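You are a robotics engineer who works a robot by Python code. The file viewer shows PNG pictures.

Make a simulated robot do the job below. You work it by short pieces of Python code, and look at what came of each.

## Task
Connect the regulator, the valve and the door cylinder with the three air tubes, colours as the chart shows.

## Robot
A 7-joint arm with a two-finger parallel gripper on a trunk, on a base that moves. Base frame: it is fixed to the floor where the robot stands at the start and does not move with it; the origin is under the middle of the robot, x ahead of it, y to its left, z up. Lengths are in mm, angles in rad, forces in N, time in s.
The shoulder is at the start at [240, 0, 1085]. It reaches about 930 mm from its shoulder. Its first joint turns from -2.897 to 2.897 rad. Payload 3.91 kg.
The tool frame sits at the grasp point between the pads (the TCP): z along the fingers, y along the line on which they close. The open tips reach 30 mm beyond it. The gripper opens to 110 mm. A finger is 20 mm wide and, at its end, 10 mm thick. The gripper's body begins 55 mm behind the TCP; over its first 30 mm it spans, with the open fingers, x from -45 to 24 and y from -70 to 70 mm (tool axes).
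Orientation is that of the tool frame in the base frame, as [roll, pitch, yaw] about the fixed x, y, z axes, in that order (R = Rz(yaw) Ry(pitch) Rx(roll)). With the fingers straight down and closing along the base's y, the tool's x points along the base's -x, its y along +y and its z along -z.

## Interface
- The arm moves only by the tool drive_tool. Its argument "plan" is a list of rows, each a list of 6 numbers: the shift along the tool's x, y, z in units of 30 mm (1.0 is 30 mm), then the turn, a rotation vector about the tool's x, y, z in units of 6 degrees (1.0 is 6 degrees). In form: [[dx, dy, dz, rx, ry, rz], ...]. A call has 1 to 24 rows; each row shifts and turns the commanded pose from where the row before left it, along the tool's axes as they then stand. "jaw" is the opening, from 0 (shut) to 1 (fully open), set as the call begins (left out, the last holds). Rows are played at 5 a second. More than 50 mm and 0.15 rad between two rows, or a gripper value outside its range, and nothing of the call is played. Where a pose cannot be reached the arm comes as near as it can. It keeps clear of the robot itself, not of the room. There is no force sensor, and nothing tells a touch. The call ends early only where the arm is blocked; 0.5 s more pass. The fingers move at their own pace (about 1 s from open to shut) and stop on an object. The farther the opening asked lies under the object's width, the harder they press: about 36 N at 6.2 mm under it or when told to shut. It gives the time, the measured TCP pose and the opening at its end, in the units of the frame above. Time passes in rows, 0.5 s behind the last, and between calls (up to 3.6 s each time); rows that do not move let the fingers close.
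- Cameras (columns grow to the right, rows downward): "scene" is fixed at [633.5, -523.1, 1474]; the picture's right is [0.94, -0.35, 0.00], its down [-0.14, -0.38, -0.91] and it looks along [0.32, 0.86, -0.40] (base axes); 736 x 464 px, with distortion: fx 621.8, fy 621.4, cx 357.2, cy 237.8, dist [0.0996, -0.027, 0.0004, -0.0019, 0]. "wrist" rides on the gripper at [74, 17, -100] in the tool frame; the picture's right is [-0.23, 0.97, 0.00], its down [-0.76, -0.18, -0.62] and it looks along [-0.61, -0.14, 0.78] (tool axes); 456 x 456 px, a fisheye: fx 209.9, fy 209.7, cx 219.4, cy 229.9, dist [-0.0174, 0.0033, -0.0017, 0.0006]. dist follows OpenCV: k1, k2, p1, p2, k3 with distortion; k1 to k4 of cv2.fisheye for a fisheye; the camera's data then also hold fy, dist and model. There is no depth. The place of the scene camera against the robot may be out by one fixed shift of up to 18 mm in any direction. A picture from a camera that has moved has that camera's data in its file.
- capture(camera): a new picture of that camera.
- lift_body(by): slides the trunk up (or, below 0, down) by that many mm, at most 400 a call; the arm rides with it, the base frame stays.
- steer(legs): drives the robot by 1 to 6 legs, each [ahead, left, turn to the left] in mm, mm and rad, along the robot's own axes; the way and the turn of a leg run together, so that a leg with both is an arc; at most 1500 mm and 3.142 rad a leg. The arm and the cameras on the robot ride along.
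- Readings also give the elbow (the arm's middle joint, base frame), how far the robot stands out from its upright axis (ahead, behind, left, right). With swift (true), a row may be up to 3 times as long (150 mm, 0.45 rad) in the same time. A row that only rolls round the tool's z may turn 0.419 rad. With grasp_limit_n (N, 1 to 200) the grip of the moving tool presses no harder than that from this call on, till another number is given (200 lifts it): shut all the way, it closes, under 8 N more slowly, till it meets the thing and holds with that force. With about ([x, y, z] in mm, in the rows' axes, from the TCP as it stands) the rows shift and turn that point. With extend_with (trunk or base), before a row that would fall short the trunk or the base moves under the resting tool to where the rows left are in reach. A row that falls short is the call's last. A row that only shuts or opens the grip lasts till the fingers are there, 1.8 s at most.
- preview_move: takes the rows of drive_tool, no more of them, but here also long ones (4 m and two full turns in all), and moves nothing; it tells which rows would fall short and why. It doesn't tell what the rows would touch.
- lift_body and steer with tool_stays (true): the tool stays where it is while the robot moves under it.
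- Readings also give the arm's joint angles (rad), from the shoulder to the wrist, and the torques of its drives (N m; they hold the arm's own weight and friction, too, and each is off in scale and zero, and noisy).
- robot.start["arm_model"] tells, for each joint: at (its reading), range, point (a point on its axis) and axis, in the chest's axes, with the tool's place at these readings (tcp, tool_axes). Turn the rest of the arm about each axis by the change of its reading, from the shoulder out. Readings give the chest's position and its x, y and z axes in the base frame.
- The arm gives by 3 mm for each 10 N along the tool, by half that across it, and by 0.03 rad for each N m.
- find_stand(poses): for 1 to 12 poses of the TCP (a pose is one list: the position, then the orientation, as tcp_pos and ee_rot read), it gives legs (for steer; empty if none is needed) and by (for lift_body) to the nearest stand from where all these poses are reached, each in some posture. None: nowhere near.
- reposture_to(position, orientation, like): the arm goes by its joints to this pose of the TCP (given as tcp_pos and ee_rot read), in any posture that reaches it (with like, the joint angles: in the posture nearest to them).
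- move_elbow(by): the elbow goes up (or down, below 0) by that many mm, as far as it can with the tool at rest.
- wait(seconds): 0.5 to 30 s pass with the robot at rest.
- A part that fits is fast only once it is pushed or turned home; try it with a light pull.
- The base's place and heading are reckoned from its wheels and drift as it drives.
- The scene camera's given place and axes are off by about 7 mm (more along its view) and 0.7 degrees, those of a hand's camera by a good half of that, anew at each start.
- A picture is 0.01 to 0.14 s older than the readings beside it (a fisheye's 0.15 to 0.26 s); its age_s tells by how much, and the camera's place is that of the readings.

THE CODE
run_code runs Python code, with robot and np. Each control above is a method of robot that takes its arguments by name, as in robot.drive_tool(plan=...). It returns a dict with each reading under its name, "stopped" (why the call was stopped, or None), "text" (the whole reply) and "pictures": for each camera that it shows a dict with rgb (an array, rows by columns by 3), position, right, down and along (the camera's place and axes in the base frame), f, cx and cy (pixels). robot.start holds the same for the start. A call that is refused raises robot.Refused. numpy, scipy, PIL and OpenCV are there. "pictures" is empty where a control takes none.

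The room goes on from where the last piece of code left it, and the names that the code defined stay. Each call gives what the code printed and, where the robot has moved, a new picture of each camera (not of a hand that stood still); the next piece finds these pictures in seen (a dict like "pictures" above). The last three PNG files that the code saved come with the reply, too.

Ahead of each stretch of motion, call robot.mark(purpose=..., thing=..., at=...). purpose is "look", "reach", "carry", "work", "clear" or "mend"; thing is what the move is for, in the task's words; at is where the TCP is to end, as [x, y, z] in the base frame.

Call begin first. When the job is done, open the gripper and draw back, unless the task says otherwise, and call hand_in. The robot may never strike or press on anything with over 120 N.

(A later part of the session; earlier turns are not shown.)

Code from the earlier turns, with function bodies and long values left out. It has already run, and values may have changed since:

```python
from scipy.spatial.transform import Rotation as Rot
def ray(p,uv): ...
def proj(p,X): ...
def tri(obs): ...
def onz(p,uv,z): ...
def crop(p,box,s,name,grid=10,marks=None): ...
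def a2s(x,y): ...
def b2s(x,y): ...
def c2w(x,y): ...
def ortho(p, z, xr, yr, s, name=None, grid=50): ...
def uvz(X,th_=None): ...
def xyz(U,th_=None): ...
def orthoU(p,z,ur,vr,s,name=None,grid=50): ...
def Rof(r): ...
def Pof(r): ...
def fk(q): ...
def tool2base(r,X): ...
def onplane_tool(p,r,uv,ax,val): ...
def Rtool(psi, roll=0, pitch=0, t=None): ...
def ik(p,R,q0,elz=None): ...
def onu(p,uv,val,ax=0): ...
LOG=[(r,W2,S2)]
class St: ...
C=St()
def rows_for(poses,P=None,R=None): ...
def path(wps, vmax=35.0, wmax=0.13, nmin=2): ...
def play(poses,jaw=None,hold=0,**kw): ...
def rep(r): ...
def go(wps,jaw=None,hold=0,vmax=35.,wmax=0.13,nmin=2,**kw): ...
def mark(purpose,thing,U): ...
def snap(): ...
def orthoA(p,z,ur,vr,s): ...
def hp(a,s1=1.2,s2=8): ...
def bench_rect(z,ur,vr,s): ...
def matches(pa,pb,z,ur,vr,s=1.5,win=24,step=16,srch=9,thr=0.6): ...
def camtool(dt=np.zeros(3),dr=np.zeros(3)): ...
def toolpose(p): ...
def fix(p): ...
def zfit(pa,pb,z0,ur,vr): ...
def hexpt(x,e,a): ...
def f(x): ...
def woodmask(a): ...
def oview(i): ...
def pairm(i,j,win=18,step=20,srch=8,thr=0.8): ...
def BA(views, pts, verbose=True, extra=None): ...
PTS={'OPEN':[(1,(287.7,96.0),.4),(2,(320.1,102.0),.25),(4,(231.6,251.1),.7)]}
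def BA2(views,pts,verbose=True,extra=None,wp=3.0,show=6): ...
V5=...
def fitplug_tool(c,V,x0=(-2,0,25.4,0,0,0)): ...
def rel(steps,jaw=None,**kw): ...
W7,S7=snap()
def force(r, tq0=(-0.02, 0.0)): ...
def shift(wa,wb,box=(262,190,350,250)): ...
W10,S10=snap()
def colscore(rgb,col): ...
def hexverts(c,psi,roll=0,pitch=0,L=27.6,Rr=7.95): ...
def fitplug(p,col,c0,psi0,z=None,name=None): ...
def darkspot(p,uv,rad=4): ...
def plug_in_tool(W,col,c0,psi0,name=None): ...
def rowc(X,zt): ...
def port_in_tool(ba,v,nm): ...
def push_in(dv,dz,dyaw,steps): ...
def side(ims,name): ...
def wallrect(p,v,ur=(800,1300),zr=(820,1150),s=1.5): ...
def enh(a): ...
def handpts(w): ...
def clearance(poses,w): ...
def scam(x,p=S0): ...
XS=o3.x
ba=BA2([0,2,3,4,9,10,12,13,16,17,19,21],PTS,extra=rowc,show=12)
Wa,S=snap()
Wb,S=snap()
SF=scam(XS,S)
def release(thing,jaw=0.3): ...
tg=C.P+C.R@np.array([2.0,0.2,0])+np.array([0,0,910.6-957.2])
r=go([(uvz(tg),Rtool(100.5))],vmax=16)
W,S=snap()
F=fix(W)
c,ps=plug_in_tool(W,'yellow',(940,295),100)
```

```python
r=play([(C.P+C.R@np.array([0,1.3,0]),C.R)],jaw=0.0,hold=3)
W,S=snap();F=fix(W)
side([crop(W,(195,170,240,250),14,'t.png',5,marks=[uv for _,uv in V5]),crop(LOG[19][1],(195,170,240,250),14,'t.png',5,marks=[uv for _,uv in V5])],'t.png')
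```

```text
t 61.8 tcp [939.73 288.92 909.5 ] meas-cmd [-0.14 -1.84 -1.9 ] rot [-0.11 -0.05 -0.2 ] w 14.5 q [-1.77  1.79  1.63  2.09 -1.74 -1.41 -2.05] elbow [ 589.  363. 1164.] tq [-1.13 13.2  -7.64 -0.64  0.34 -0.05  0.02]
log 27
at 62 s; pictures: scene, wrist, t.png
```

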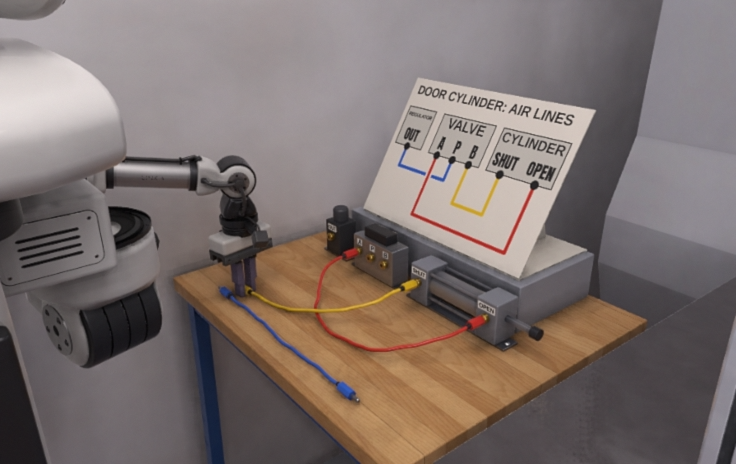

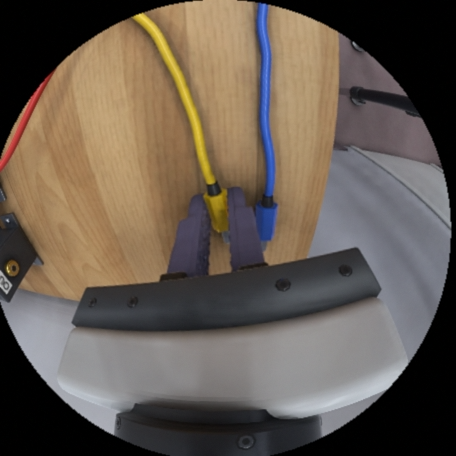

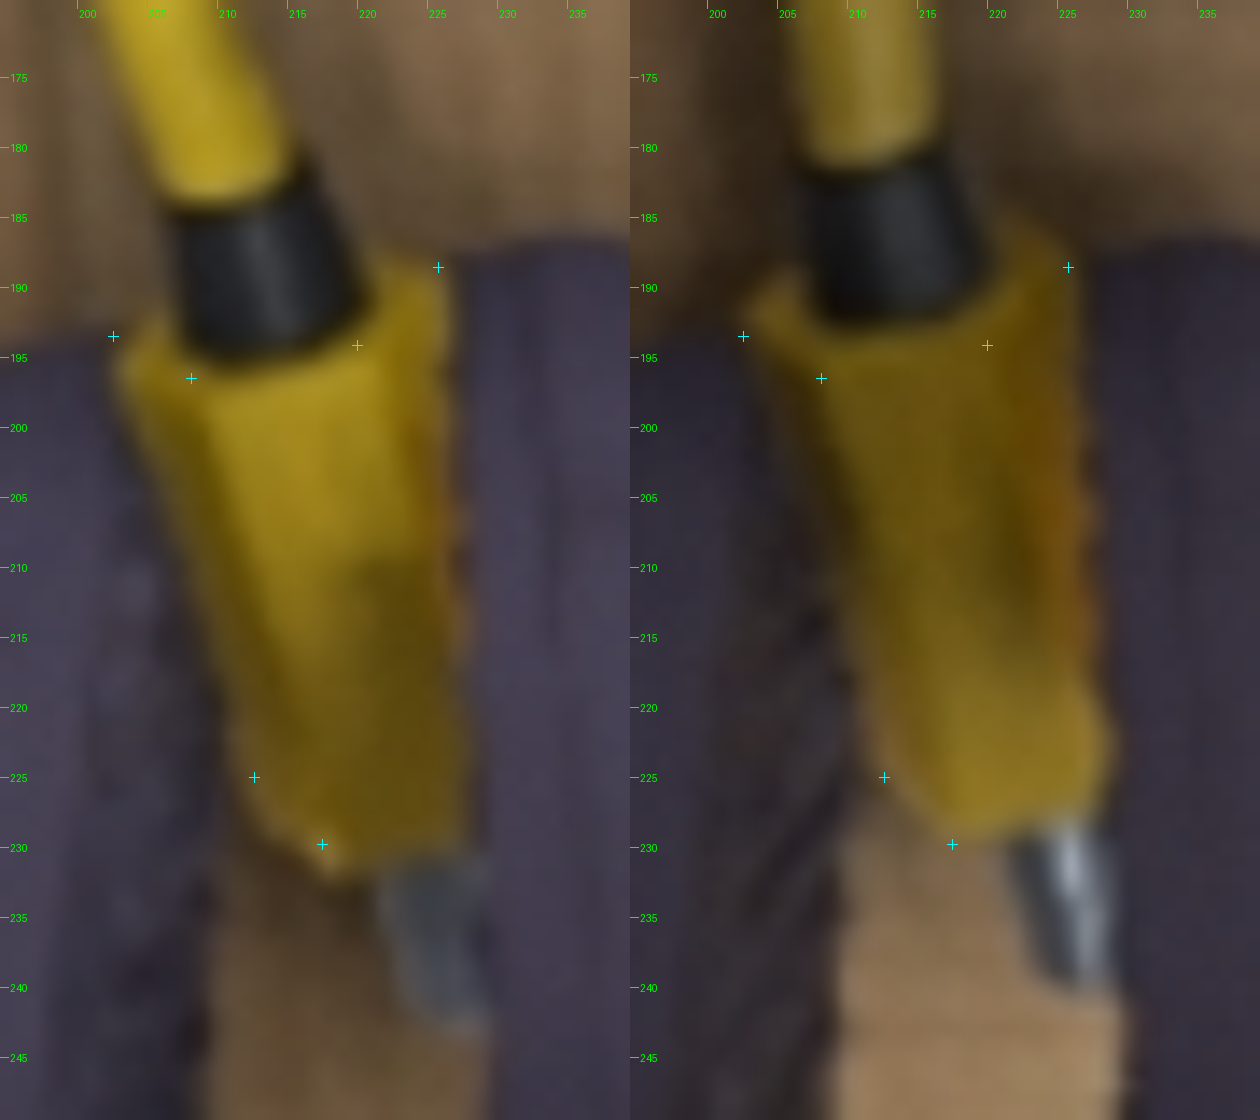

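```python
mark("carry","yellow air tube to valve port B",[1143,144,951])
r=go([(np.array([948,283,945.]),Rtool(95)),(np.array([1020,215,975.]),Rtool(52)),(np.array([1085,155,963.]),Rtool(12)),(np.array([1112.5,143.7,950.6])-[0.8,0.8,-1.3],Rtool(0))],vmax=30)
W,S=snap();F=fix(W);print(force(r))
side([crop(W,(190,165,250,275),10,'t.png'),crop(LOG[27][1],(190,165,250,275),10,'t.png')],'t.png')
```

```text
t 65.3 tcp [1111.63  144.05  951.  ] meas-cmd [-0.07  1.15 -0.9 ] rot [-0.03  0.06 -0.08] w 14.6 q [-1.16  1.74  1.53  1.76 -1.75 -1.58 -0.61] elbow [ 797.  320. 1146.] tq [-0.68 16.26 -9.96  0.16 -0.04  0.01 -0.13]
log 28
[-0.01 -0.1 ]
at 65 s; pictures: scene, wrist, t.png
```

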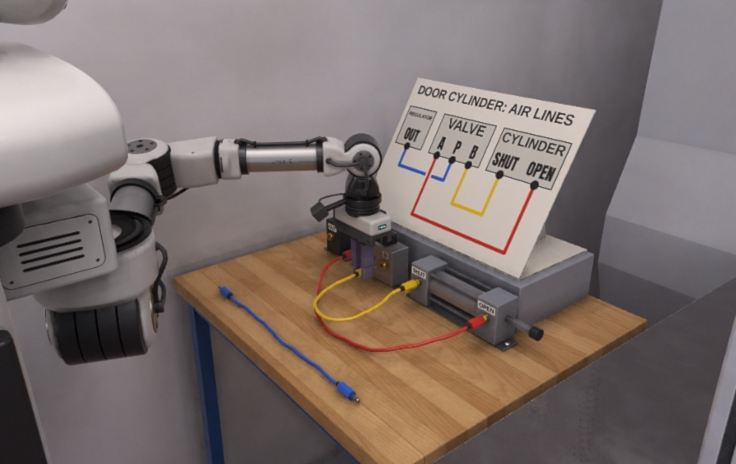

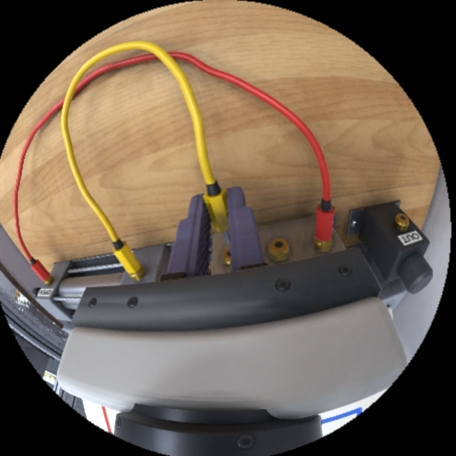

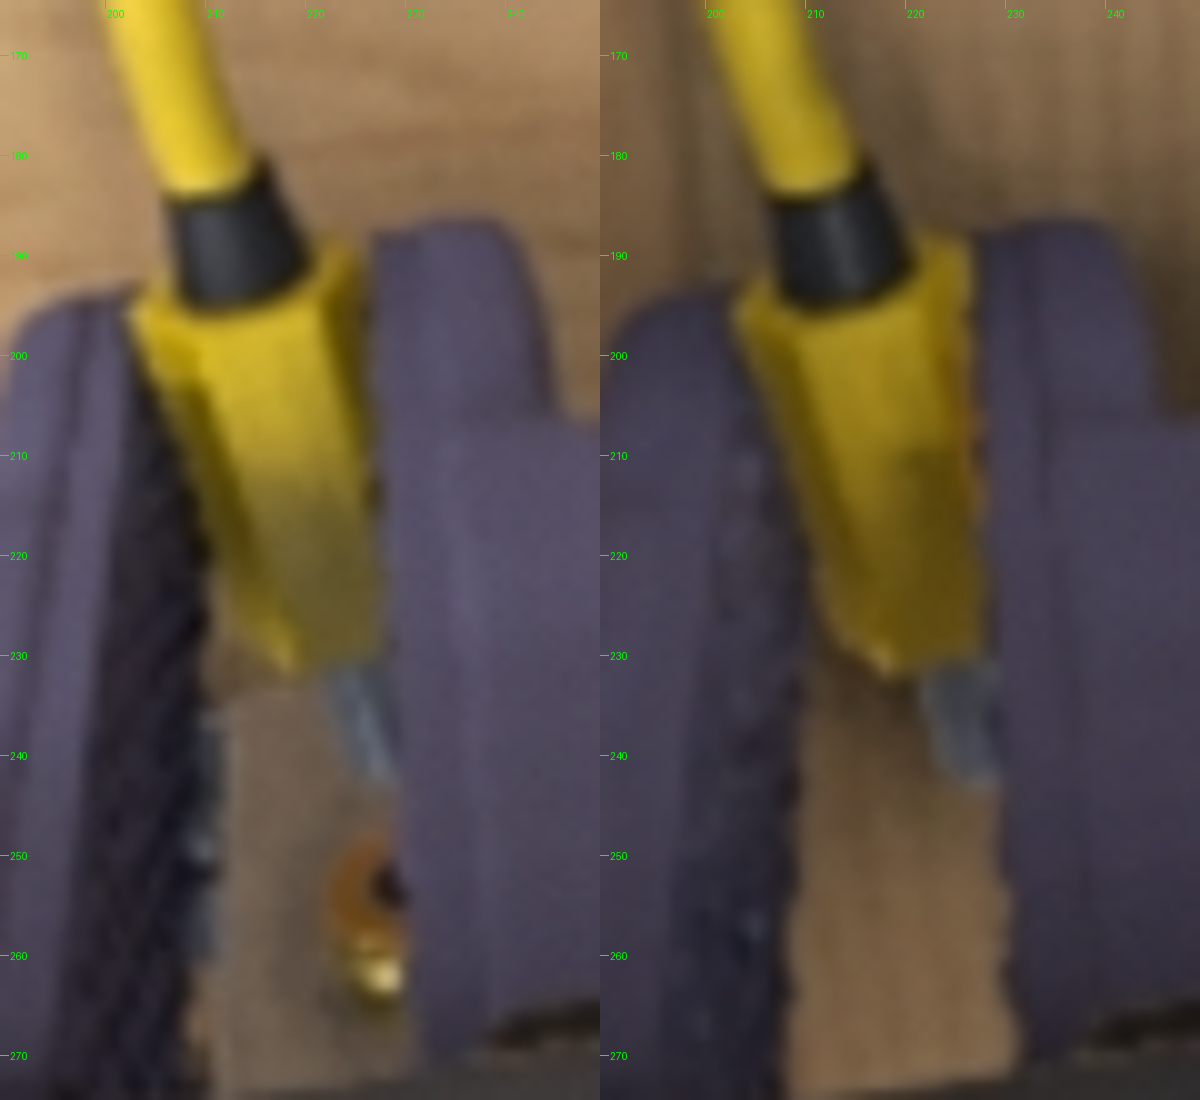

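```python
PTS['B'].append((28,(230.5,252.4),.5))
for k in('P','OUT'): PTS[k].append((28,darkspot(W,proj(F,xyz(ba['pts'][k]))),.3))
print(PTS['P'][-1],PTS['OUT'][-1])
ba=BA2([0,2,3,4,9,10,12,13,16,19,21,24,25,27,28],PTS,extra=rowc,show=5)
for v,g,nm in[(9,3,'OPEN'),(16,12,'A'),(24,19,'SHUT'),(28,27,'B')]:
    print(nm,port_in_tool(ba,v,nm),'grasp z',ba['tool'][g][0][2].round(2),np.degrees(Rot.from_matrix(ba['tool'][v][1]@Rtool(0,t=0).T).as_rotvec()))
```

```text
(28, (np.float64(278.34), np.float64(244.31)), 0.3) (28, (np.float64(402.57), np.float64(217.36)), 0.3)
zt 880.18 +- 0.48 mount [ 0.74  1.09 -1.24 -0.16  5.37 -1.    9.58  1.06] rms 0.63
21 [-0.29 -0.05 -0.41  0.58 -2.61  0.65] tcp [1115.19   49.28  950.34] n 528
24 [ 0.03  0.45  1.09 -0.86  1.62 -0.65] tcp [1144.26   49.43  952.02] n 513
25 [ 0.07 -0.25 -0.03 -2.71 -1.68 -2.06] tcp [944.11 294.4  957.17] n 396
27 [0.57 0.03 0.72 0.44 0.67 0.15] tcp [940.8  289.95 910.05] n 392
28 [ 0.75 -0.58 -0.06 -0.94 -0.66  2.76] tcp [1112.84  143.75  951.23] n 642
OPEN [1159.04 -110.31  928.13] [[0.1, 0.1], [-0.1, 0.0], [0.8, 0.1]]
A [1158.11  223.59  928.03] [[-0.0, -0.1], [-0.0, -0.1], [0.2, 0.1]]
P [1158.3   183.63  928.15] [[-0.2, -0.1], [-0.0, -0.0], [0.1, -0.1]]
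B [1158.33  143.52  928.17] [[-0.2, -0.2], [-0.1, 0.0], [0.1, -0.0], [0.0, -0.1], [0.1, -0.0], [0.2, 0.3]]
SHUT [1158.46   49.48  928.2 ] [[-0.0, 0.0], [-0.1, -0.0], [-0.1, 0.1], [0.4, 0.1]]
OUT [1157.84  318.51  928.18] [[0.1, 0.0], [-0.1, -0.0], [-0.1, -0.0]]
OPEN [-14.05   0.21  22.59] grasp z 909.6 [-0.26 -0.16 -0.16]
A [-12.34   0.21  22.95] grasp z 910.18 [ 0.17  0.16 -0.16]
SHUT [-14.23   0.08  23.81] grasp z 911.12 [-0.2   0.07  0.21]
B [-45.57  -0.22  22.88] grasp z 910.05 [-0.11  0.22  0.05]
at 65 s; pictures: none, as the robot has not moved
```

```python
mark("work","push yellow air tube into valve port B",[1143,144,951])
r=push_in(-0.5,0.3,0,[4,4,3.5,3,2.5])
print('F',force(r));W,S=snap()
side([crop(W,(195,210,245,270),12,'t.png',5),crop(W7,(195,210,245,270),12,'t.png',5)],'t.png')
```

```text
t 66.6 tcp [1129.05  144.17  950.  ] meas-cmd [ 0.35  1.77 -2.2 ] rot [-0.21  0.29 -0.19] w 14.6 q [-1.11  1.73  1.53  1.7  -1.74 -1.59 -0.58] elbow [ 811.  315. 1145.] tq [ -0.3   17.5  -11.25  -1.24   0.42   0.11  -0.12]
F [1.45 1.33]
log 29
at 67 s; pictures: scene, wrist, t.png
```

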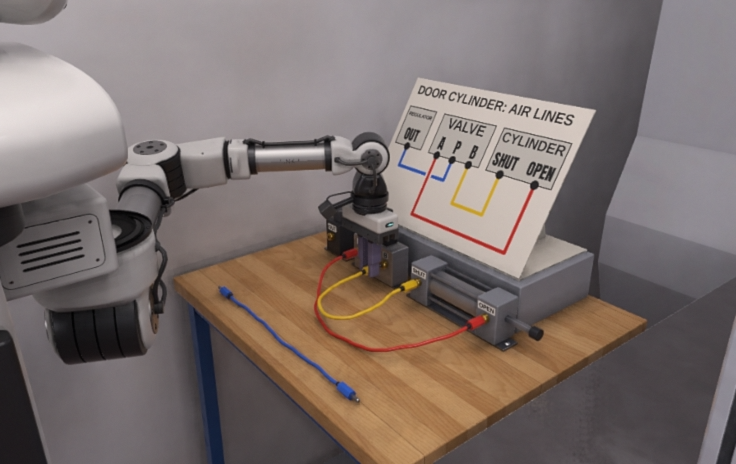

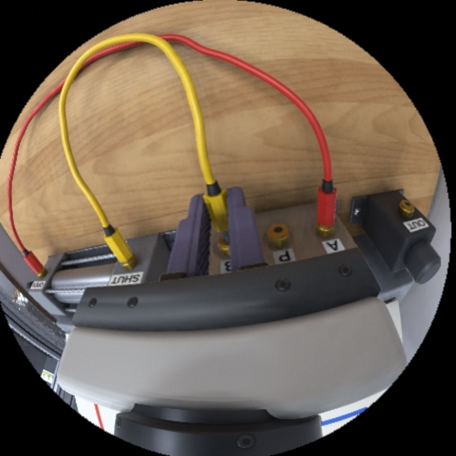

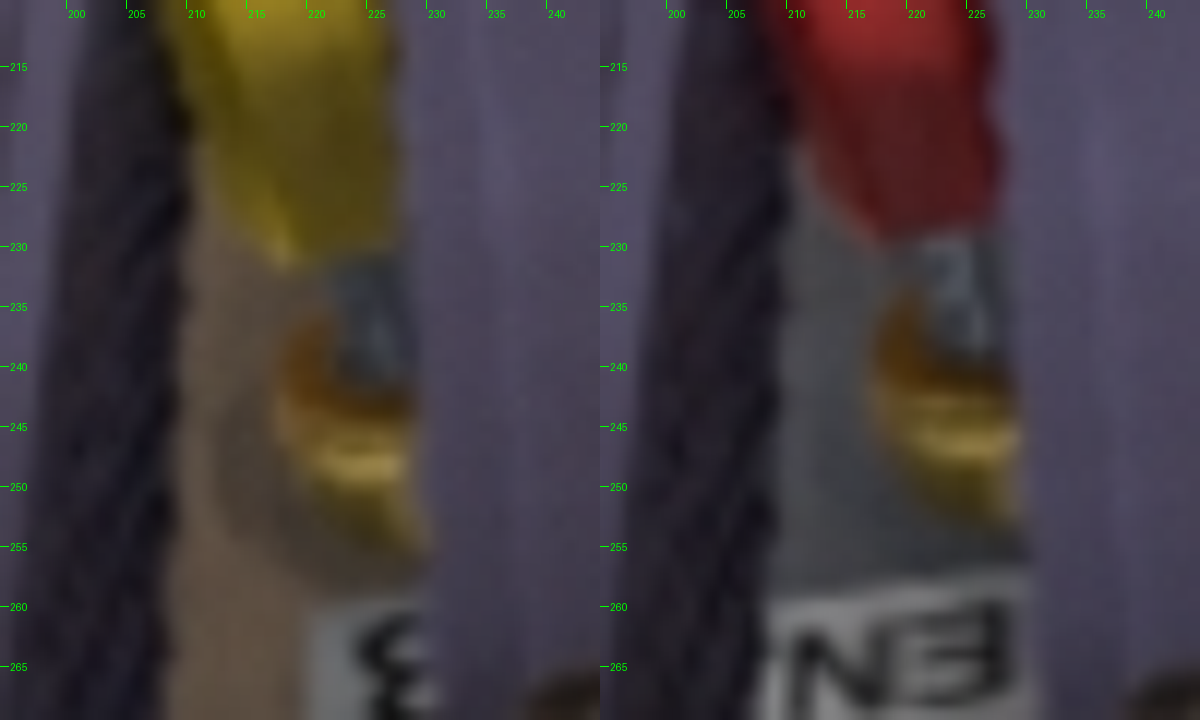

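```python
r=push_in(-0.2,0,0,[4,4,3.5,3.5,3,2,2])
print('F',force(r));Wa,S=snap()
side([crop(Wa,(195,210,245,270),12,'t.png',5),crop(W10,(195,210,245,270),12,'t.png',5)],'t.png')
```

```text
t 68.3 tcp [1143.68  143.07  951.4 ] meas-cmd [-7.02  0.87 -0.8 ] rot [-0.02  1.72 -0.13] w 14.6 q [-1.06  1.73  1.54  1.61 -1.74 -1.62 -0.56] elbow [ 828.  305. 1142.] tq [  3.44  19.33 -13.95  -5.55   3.09   5.     0.05]
F [25.52 -0.05]
log 30
at 68 s; pictures: scene, wrist, t.png
```

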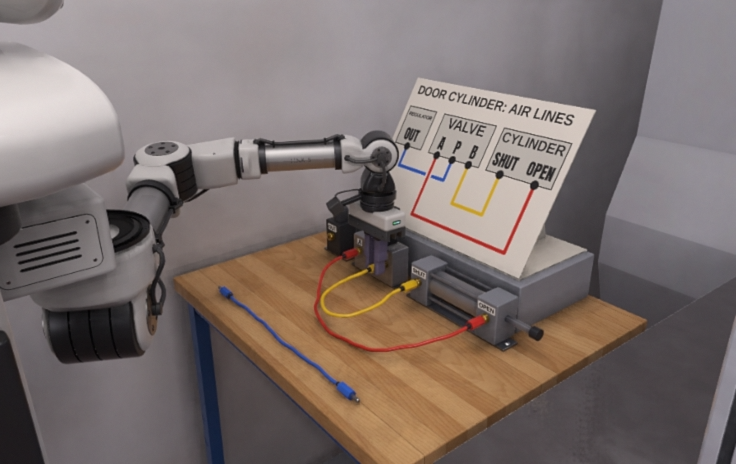

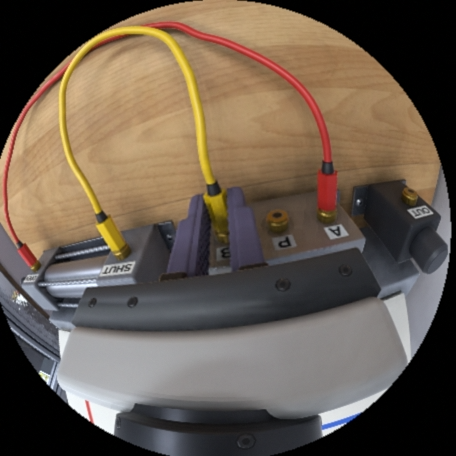

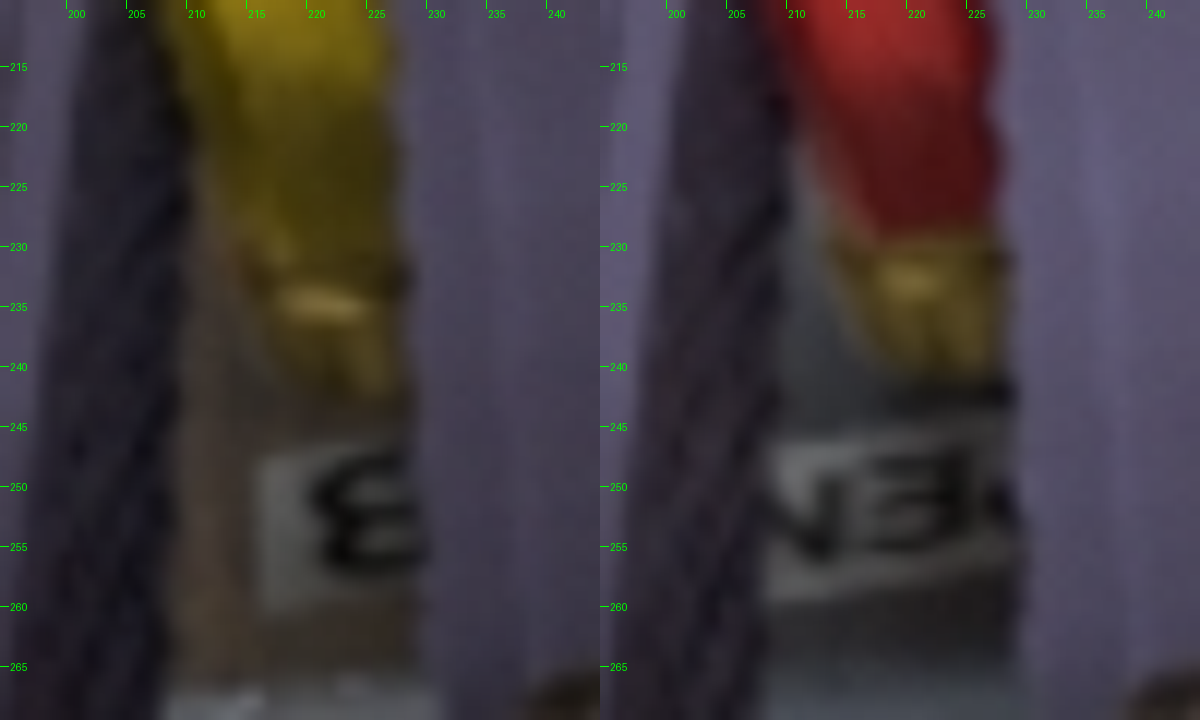

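```python
r=push_in(0,0,0,[-5,-4.5,-3])
print('F',force(r));Wb,S=snap()
print(shift(Wa,Wb,(213,245,228,260)),shift(Wa,Wb,(204,178,226,200)))
print(fitplug(fix(LOG[19][1]),'blue',(907,305),90),fitplug(fix(LOG[27][1]),'blue',(907,305),90))
orthoU(scam(XS,S),884,(850,1250),(-200,520),1.8,'b.png')
```

```text
t 69.1 tcp [1141.52  143.85  949.3 ] meas-cmd [ 3.32  1.65 -2.9 ] rot [-0.15 -0.06  0.04] w 14.5 q [-1.09  1.72  1.54  1.66 -1.73 -1.58 -0.57] elbow [ 820.  307. 1143.] tq [-1.36 16.36 -9.73  1.65 -1.11 -1.37 -0.08]
F [-7.57 -0.76]
log 31
(np.float64(-0.25), np.float64(-0.25), 0.98) (np.float64(-0.25), np.float64(-1.25), 0.99)
(array([905.65, 300.96, 884.9 ]), np.float64(88.82995243389342), np.float64(-0.4229870180296574)) (array([906.96, 306.2 , 884.9 ]), np.float64(90.64205372695241), np.float64(-0.34183591292165816))
at 69 s; pictures: scene, wrist, b.png
```

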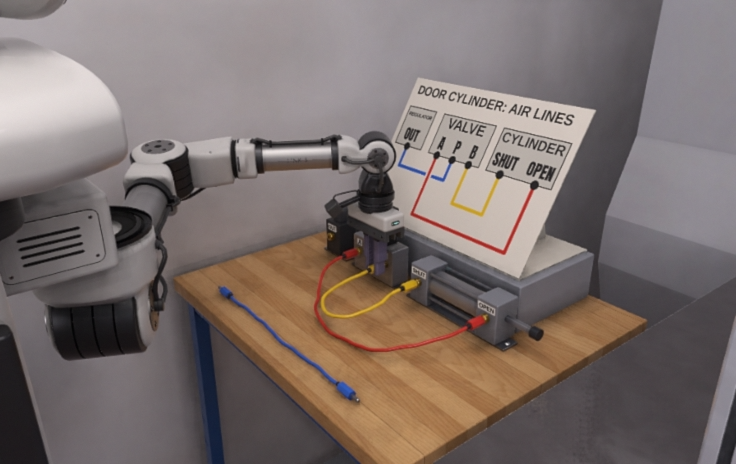

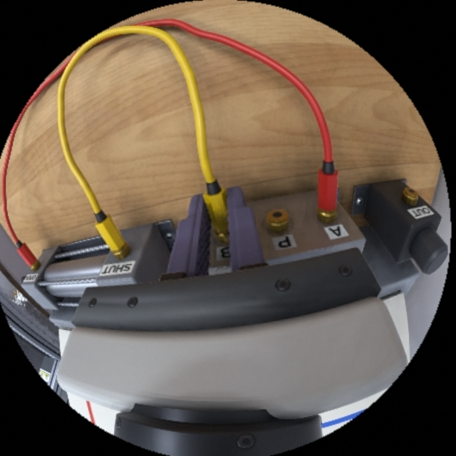

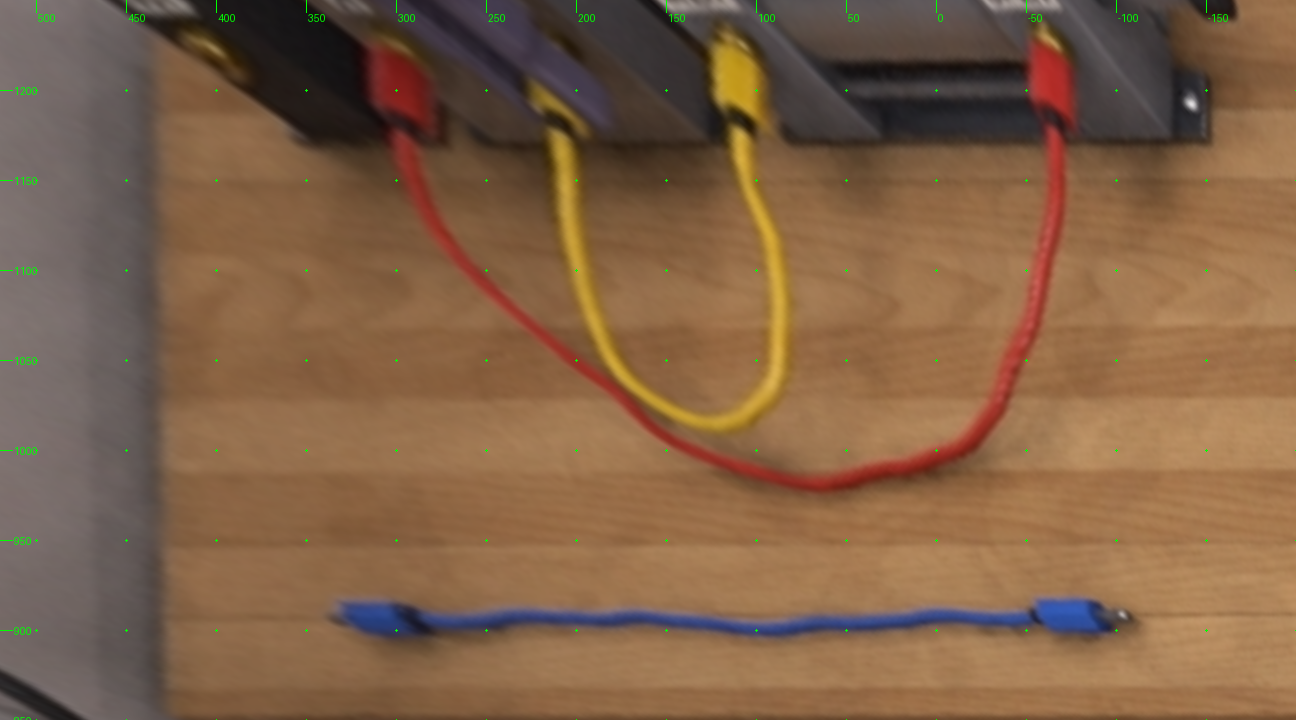

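```python
def br(p,g=1.8):
    return np.clip(p['rgb'].astype(float)*g,0,255).astype(np.uint8)
side([crop(br(LOG[k][1]),(198,175,238,265),10,'t.png',5) for k in (29,30,31,24)],'t.png')
for a,b in[(28,29),(29,30),(30,31)]: print(a,b,shift(LOG[a][1],LOG[b][1],(204,178,226,200)))
```

```text
28 29 (np.float64(0.0), np.float64(0.0), 1.0)
29 30 (np.float64(0.25), np.float64(-0.25), 0.99)
30 31 (np.float64(-0.25), np.float64(-1.25), 0.99)
at 69 s; pictures: t.png
```

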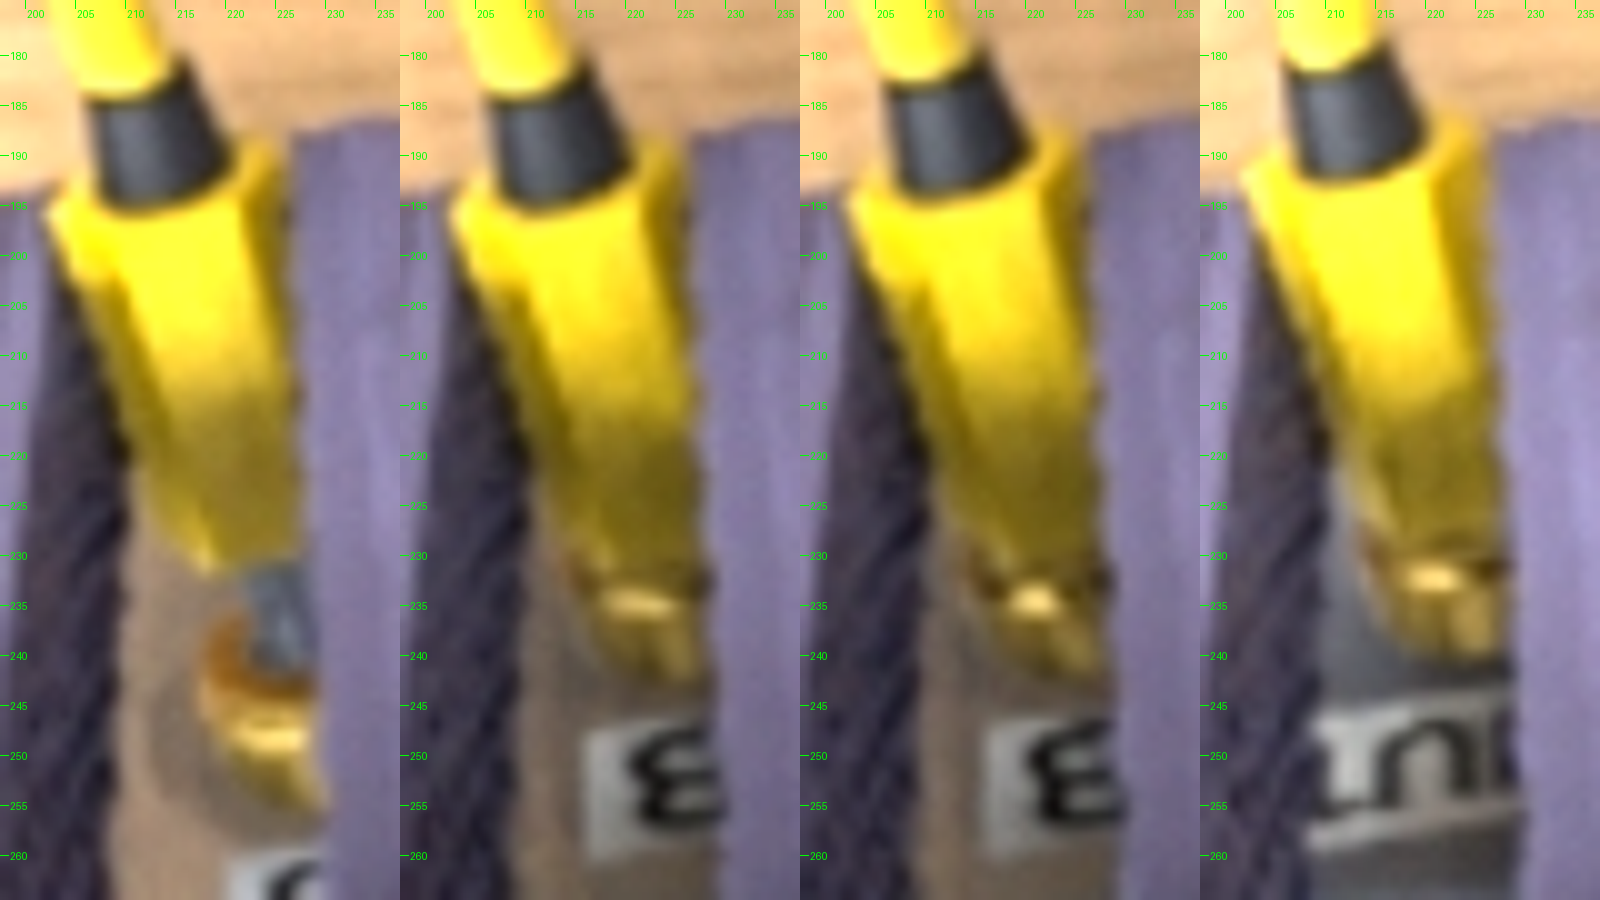

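```python
release("yellow air tube at valve port B",0.32)
mark("reach","blue air tube, left plug",[907,303,910])
tg=np.array([906.8,302.8,910.3])-[1.5,0,-1.7]
r=go([(np.array([1105,165,1000.]),Rtool(12)),(np.array([990,255,990.]),Rtool(60)),(tg+[3,-2,42],Rtool(88)),(tg+[0,0,16],Rtool(90.5)),(tg,Rtool(90.5))],vmax=32,wmax=0.14)
W,S=snap();F=fix(W);print(force(r))
c,ps=plug_in_tool(W,'blue',(907,305),90)
crop(W,(170,150,290,260),10,'a.png',marks=proj(F,xyz(hexverts(c,ps))));crop(S,(330,225,440,310),11,'b.png')
```

```text
t 70.6 tcp [1138.33  141.7   985.5 ] meas-cmd [ 1.13 -0.5   0.3 ] rot [-0.09 -0.17 -0.13] w 35.3 q [-1.09  1.76  1.49  1.65 -1.76 -1.64 -0.58] elbow [ 819.  303. 1160.] tq [-0.21 16.42 -8.63 -0.63 -0.06 -0.01 -0.02]
t 73.8 tcp [904.23 302.07 910.2 ] meas-cmd [-1.07 -0.73 -1.8 ] rot [-0.23 -0.09 -0.05] w 35.3 q [-1.88  1.78  1.61  2.15 -1.73 -1.43 -1.83] elbow [ 550.  360. 1161.] tq [-0.17 13.91 -8.57 -0.6  -0.02 -0.01 -0.09]
log 32
[-0.04  0.01]
plug [907.19 304.55 884.9 ] 91.3 -0.4 tcp [905.47 303.09 909.53] in tool [-1.56 -1.68 24.63] tool psi 90.4
at 74 s; pictures: scene, wrist, a.png, b.png
```

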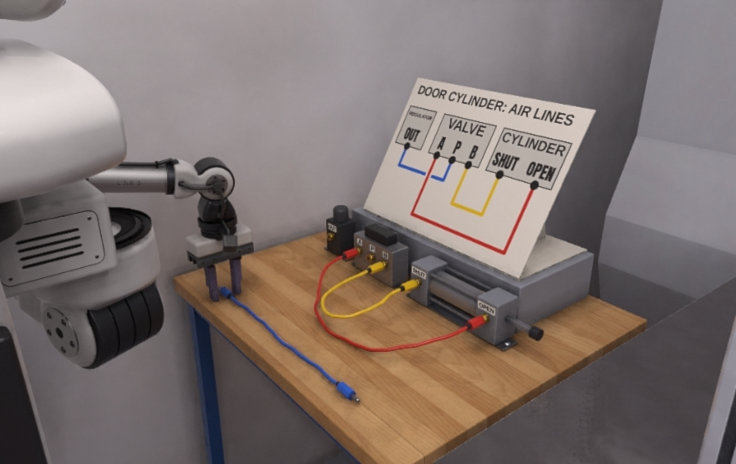

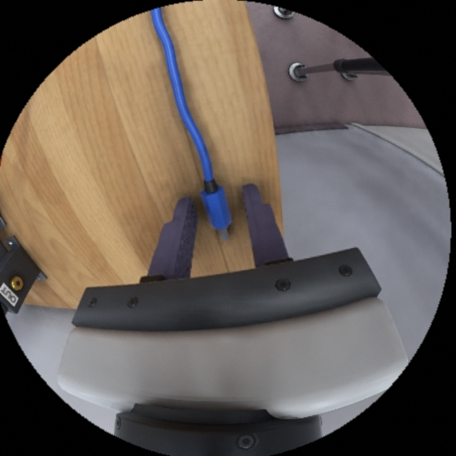

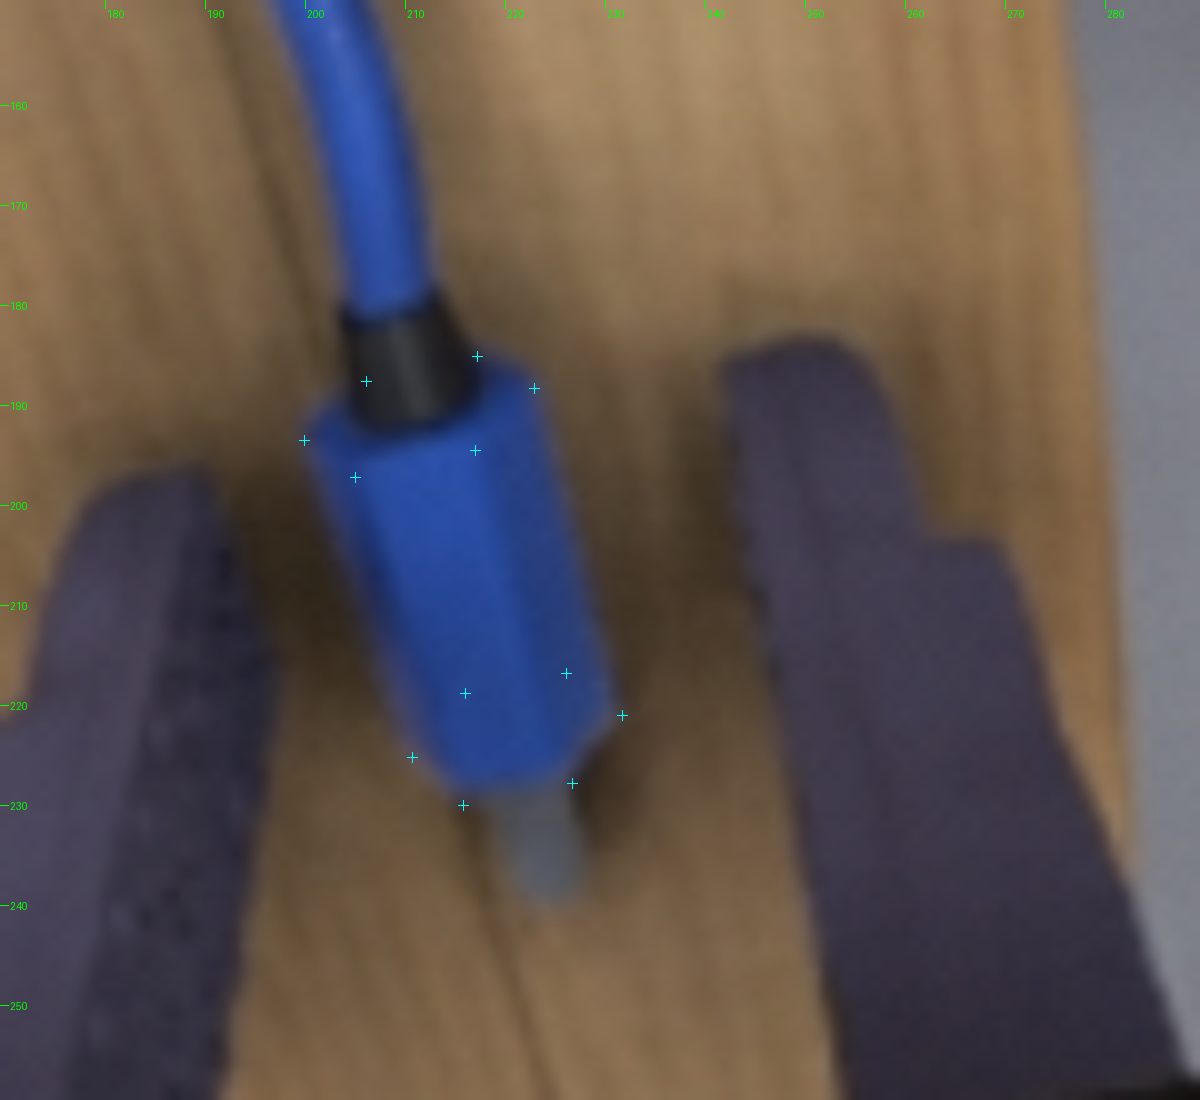

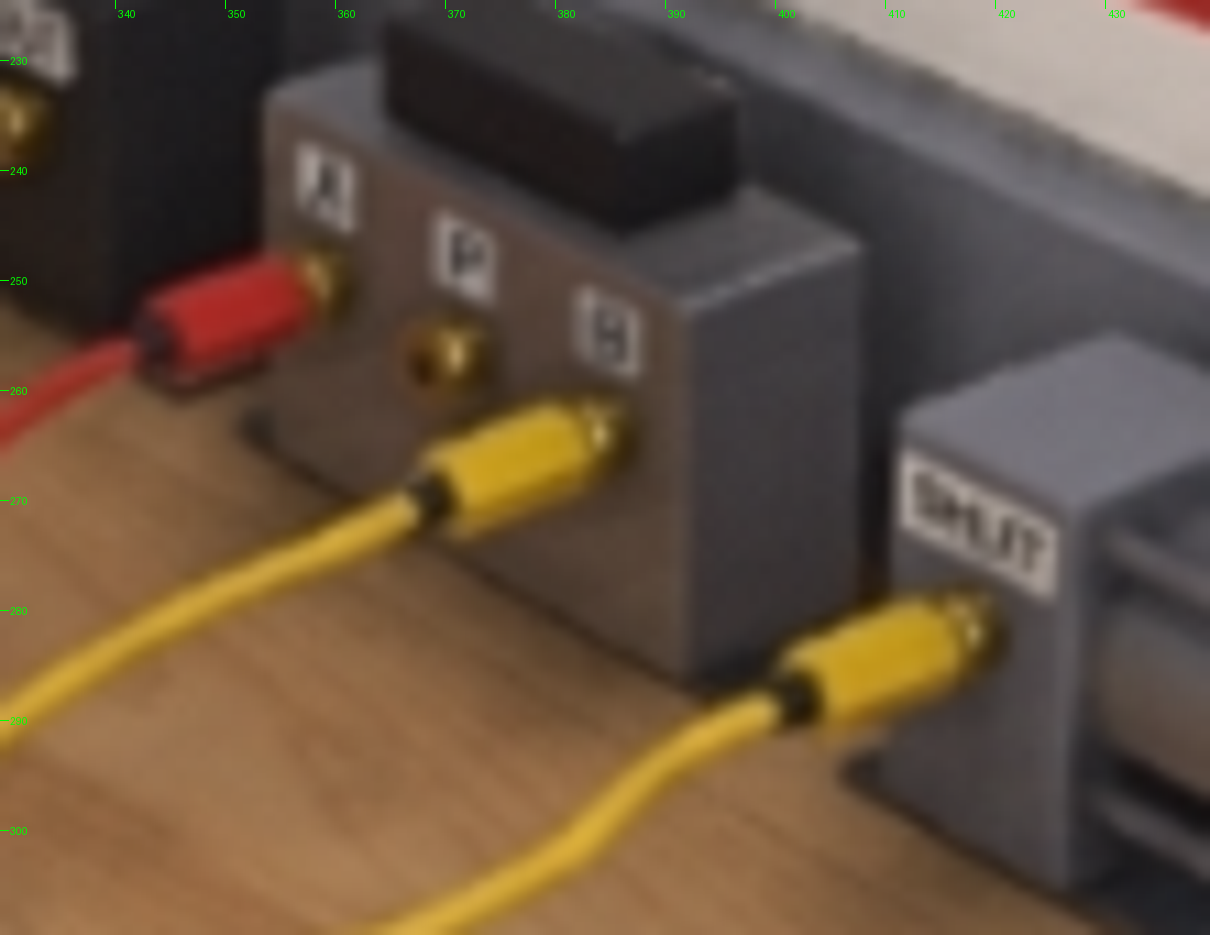

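```python
r=play([(C.P+C.R@np.array([0,-1.6,0]),C.R)],jaw=0.0,hold=3)
W,S=snap();F=fix(W)
side([crop(W,(195,170,240,250),14,'t.png',5,marks=[uv for _,uv in V5]),crop(LOG[19][1],(195,170,240,250),14,'t.png',5,marks=[uv for _,uv in V5])],'t.png')
```

```text
t 74.7 tcp [906.56 302.81 911.  ] meas-cmd [-0.34 -0.   -1.  ] rot [-0.17 -0.04 -0.22] w 14.2 q [-1.87  1.78  1.61  2.14 -1.73 -1.43 -1.83] elbow [ 554.  359. 1160.] tq [-0.47 13.66 -8.32  0.28 -0.07  0.04 -0.06]
log 33
at 75 s; pictures: scene, wrist, t.png
```

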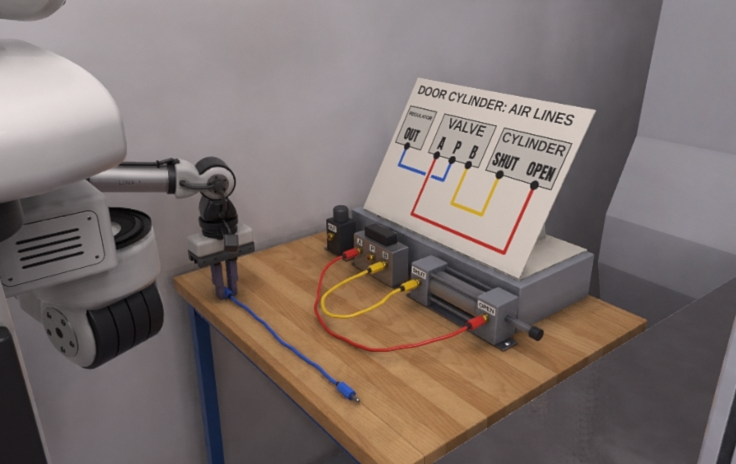

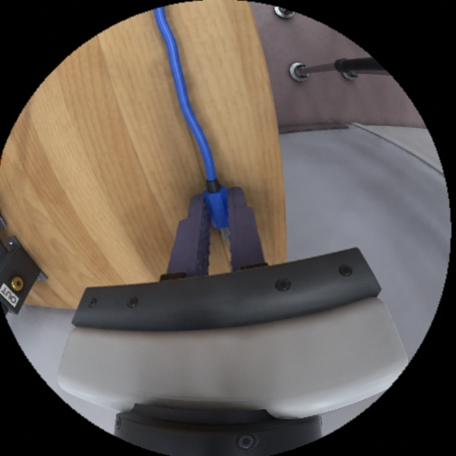

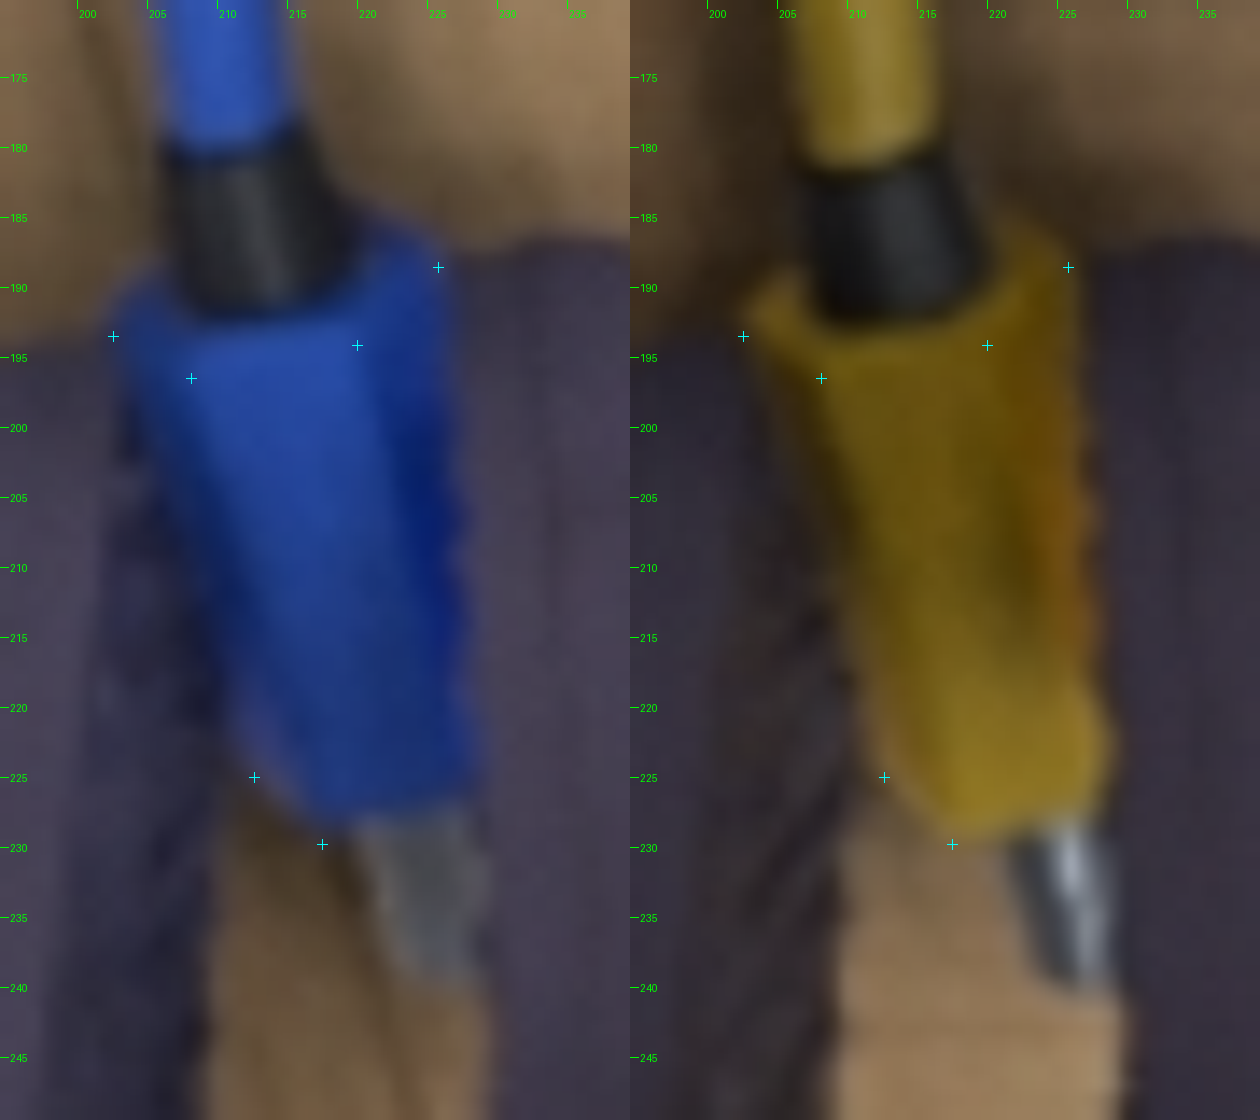

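```python
mark("carry","blue air tube to regulator port OUT",[1145,318,951])
pC=path([(np.array([925,310,940.]),Rtool(88)),(np.array([1020,342,955.]),Rtool(76)),(np.array([1092,350,954.]),Rtool(52)),(np.array([1114,318.5,951.3])-[0.8,1.2,-1.2],Rtool(0))],vmax=28,wmax=0.135)
print(clearance(pC,15))
r=play(pC)
W,S=snap();F=fix(W);print(force(r))
side([crop(W,(190,165,250,275),10,'t.png'),crop(LOG[33][1],(190,165,250,275),10,'t.png')],'t.png')
orthoU(scam(XS,S),884,(820,1250),(-200,520),1.8,'b.png')
```

```text
[109. 102.  92.  81.  72.  66.  61.  59.  57.  56.  57.  59.  64.  71.  81.  88.]
t 78.4 tcp [1116.14  318.29  950.8 ] meas-cmd [ 2.94  0.99 -1.7 ] rot [-0.21  0.34  0.1 ] w 14.2 q [-1.29  1.71  1.55  1.45 -1.71 -1.61 -0.17] elbow [ 758.  347. 1139.] tq [ 0.12 18.08 -8.99 -0.19  0.08  0.1  -0.04]
log 34
[0.5  0.36]
at 78 s; pictures: scene, wrist, t.png, b.png
```

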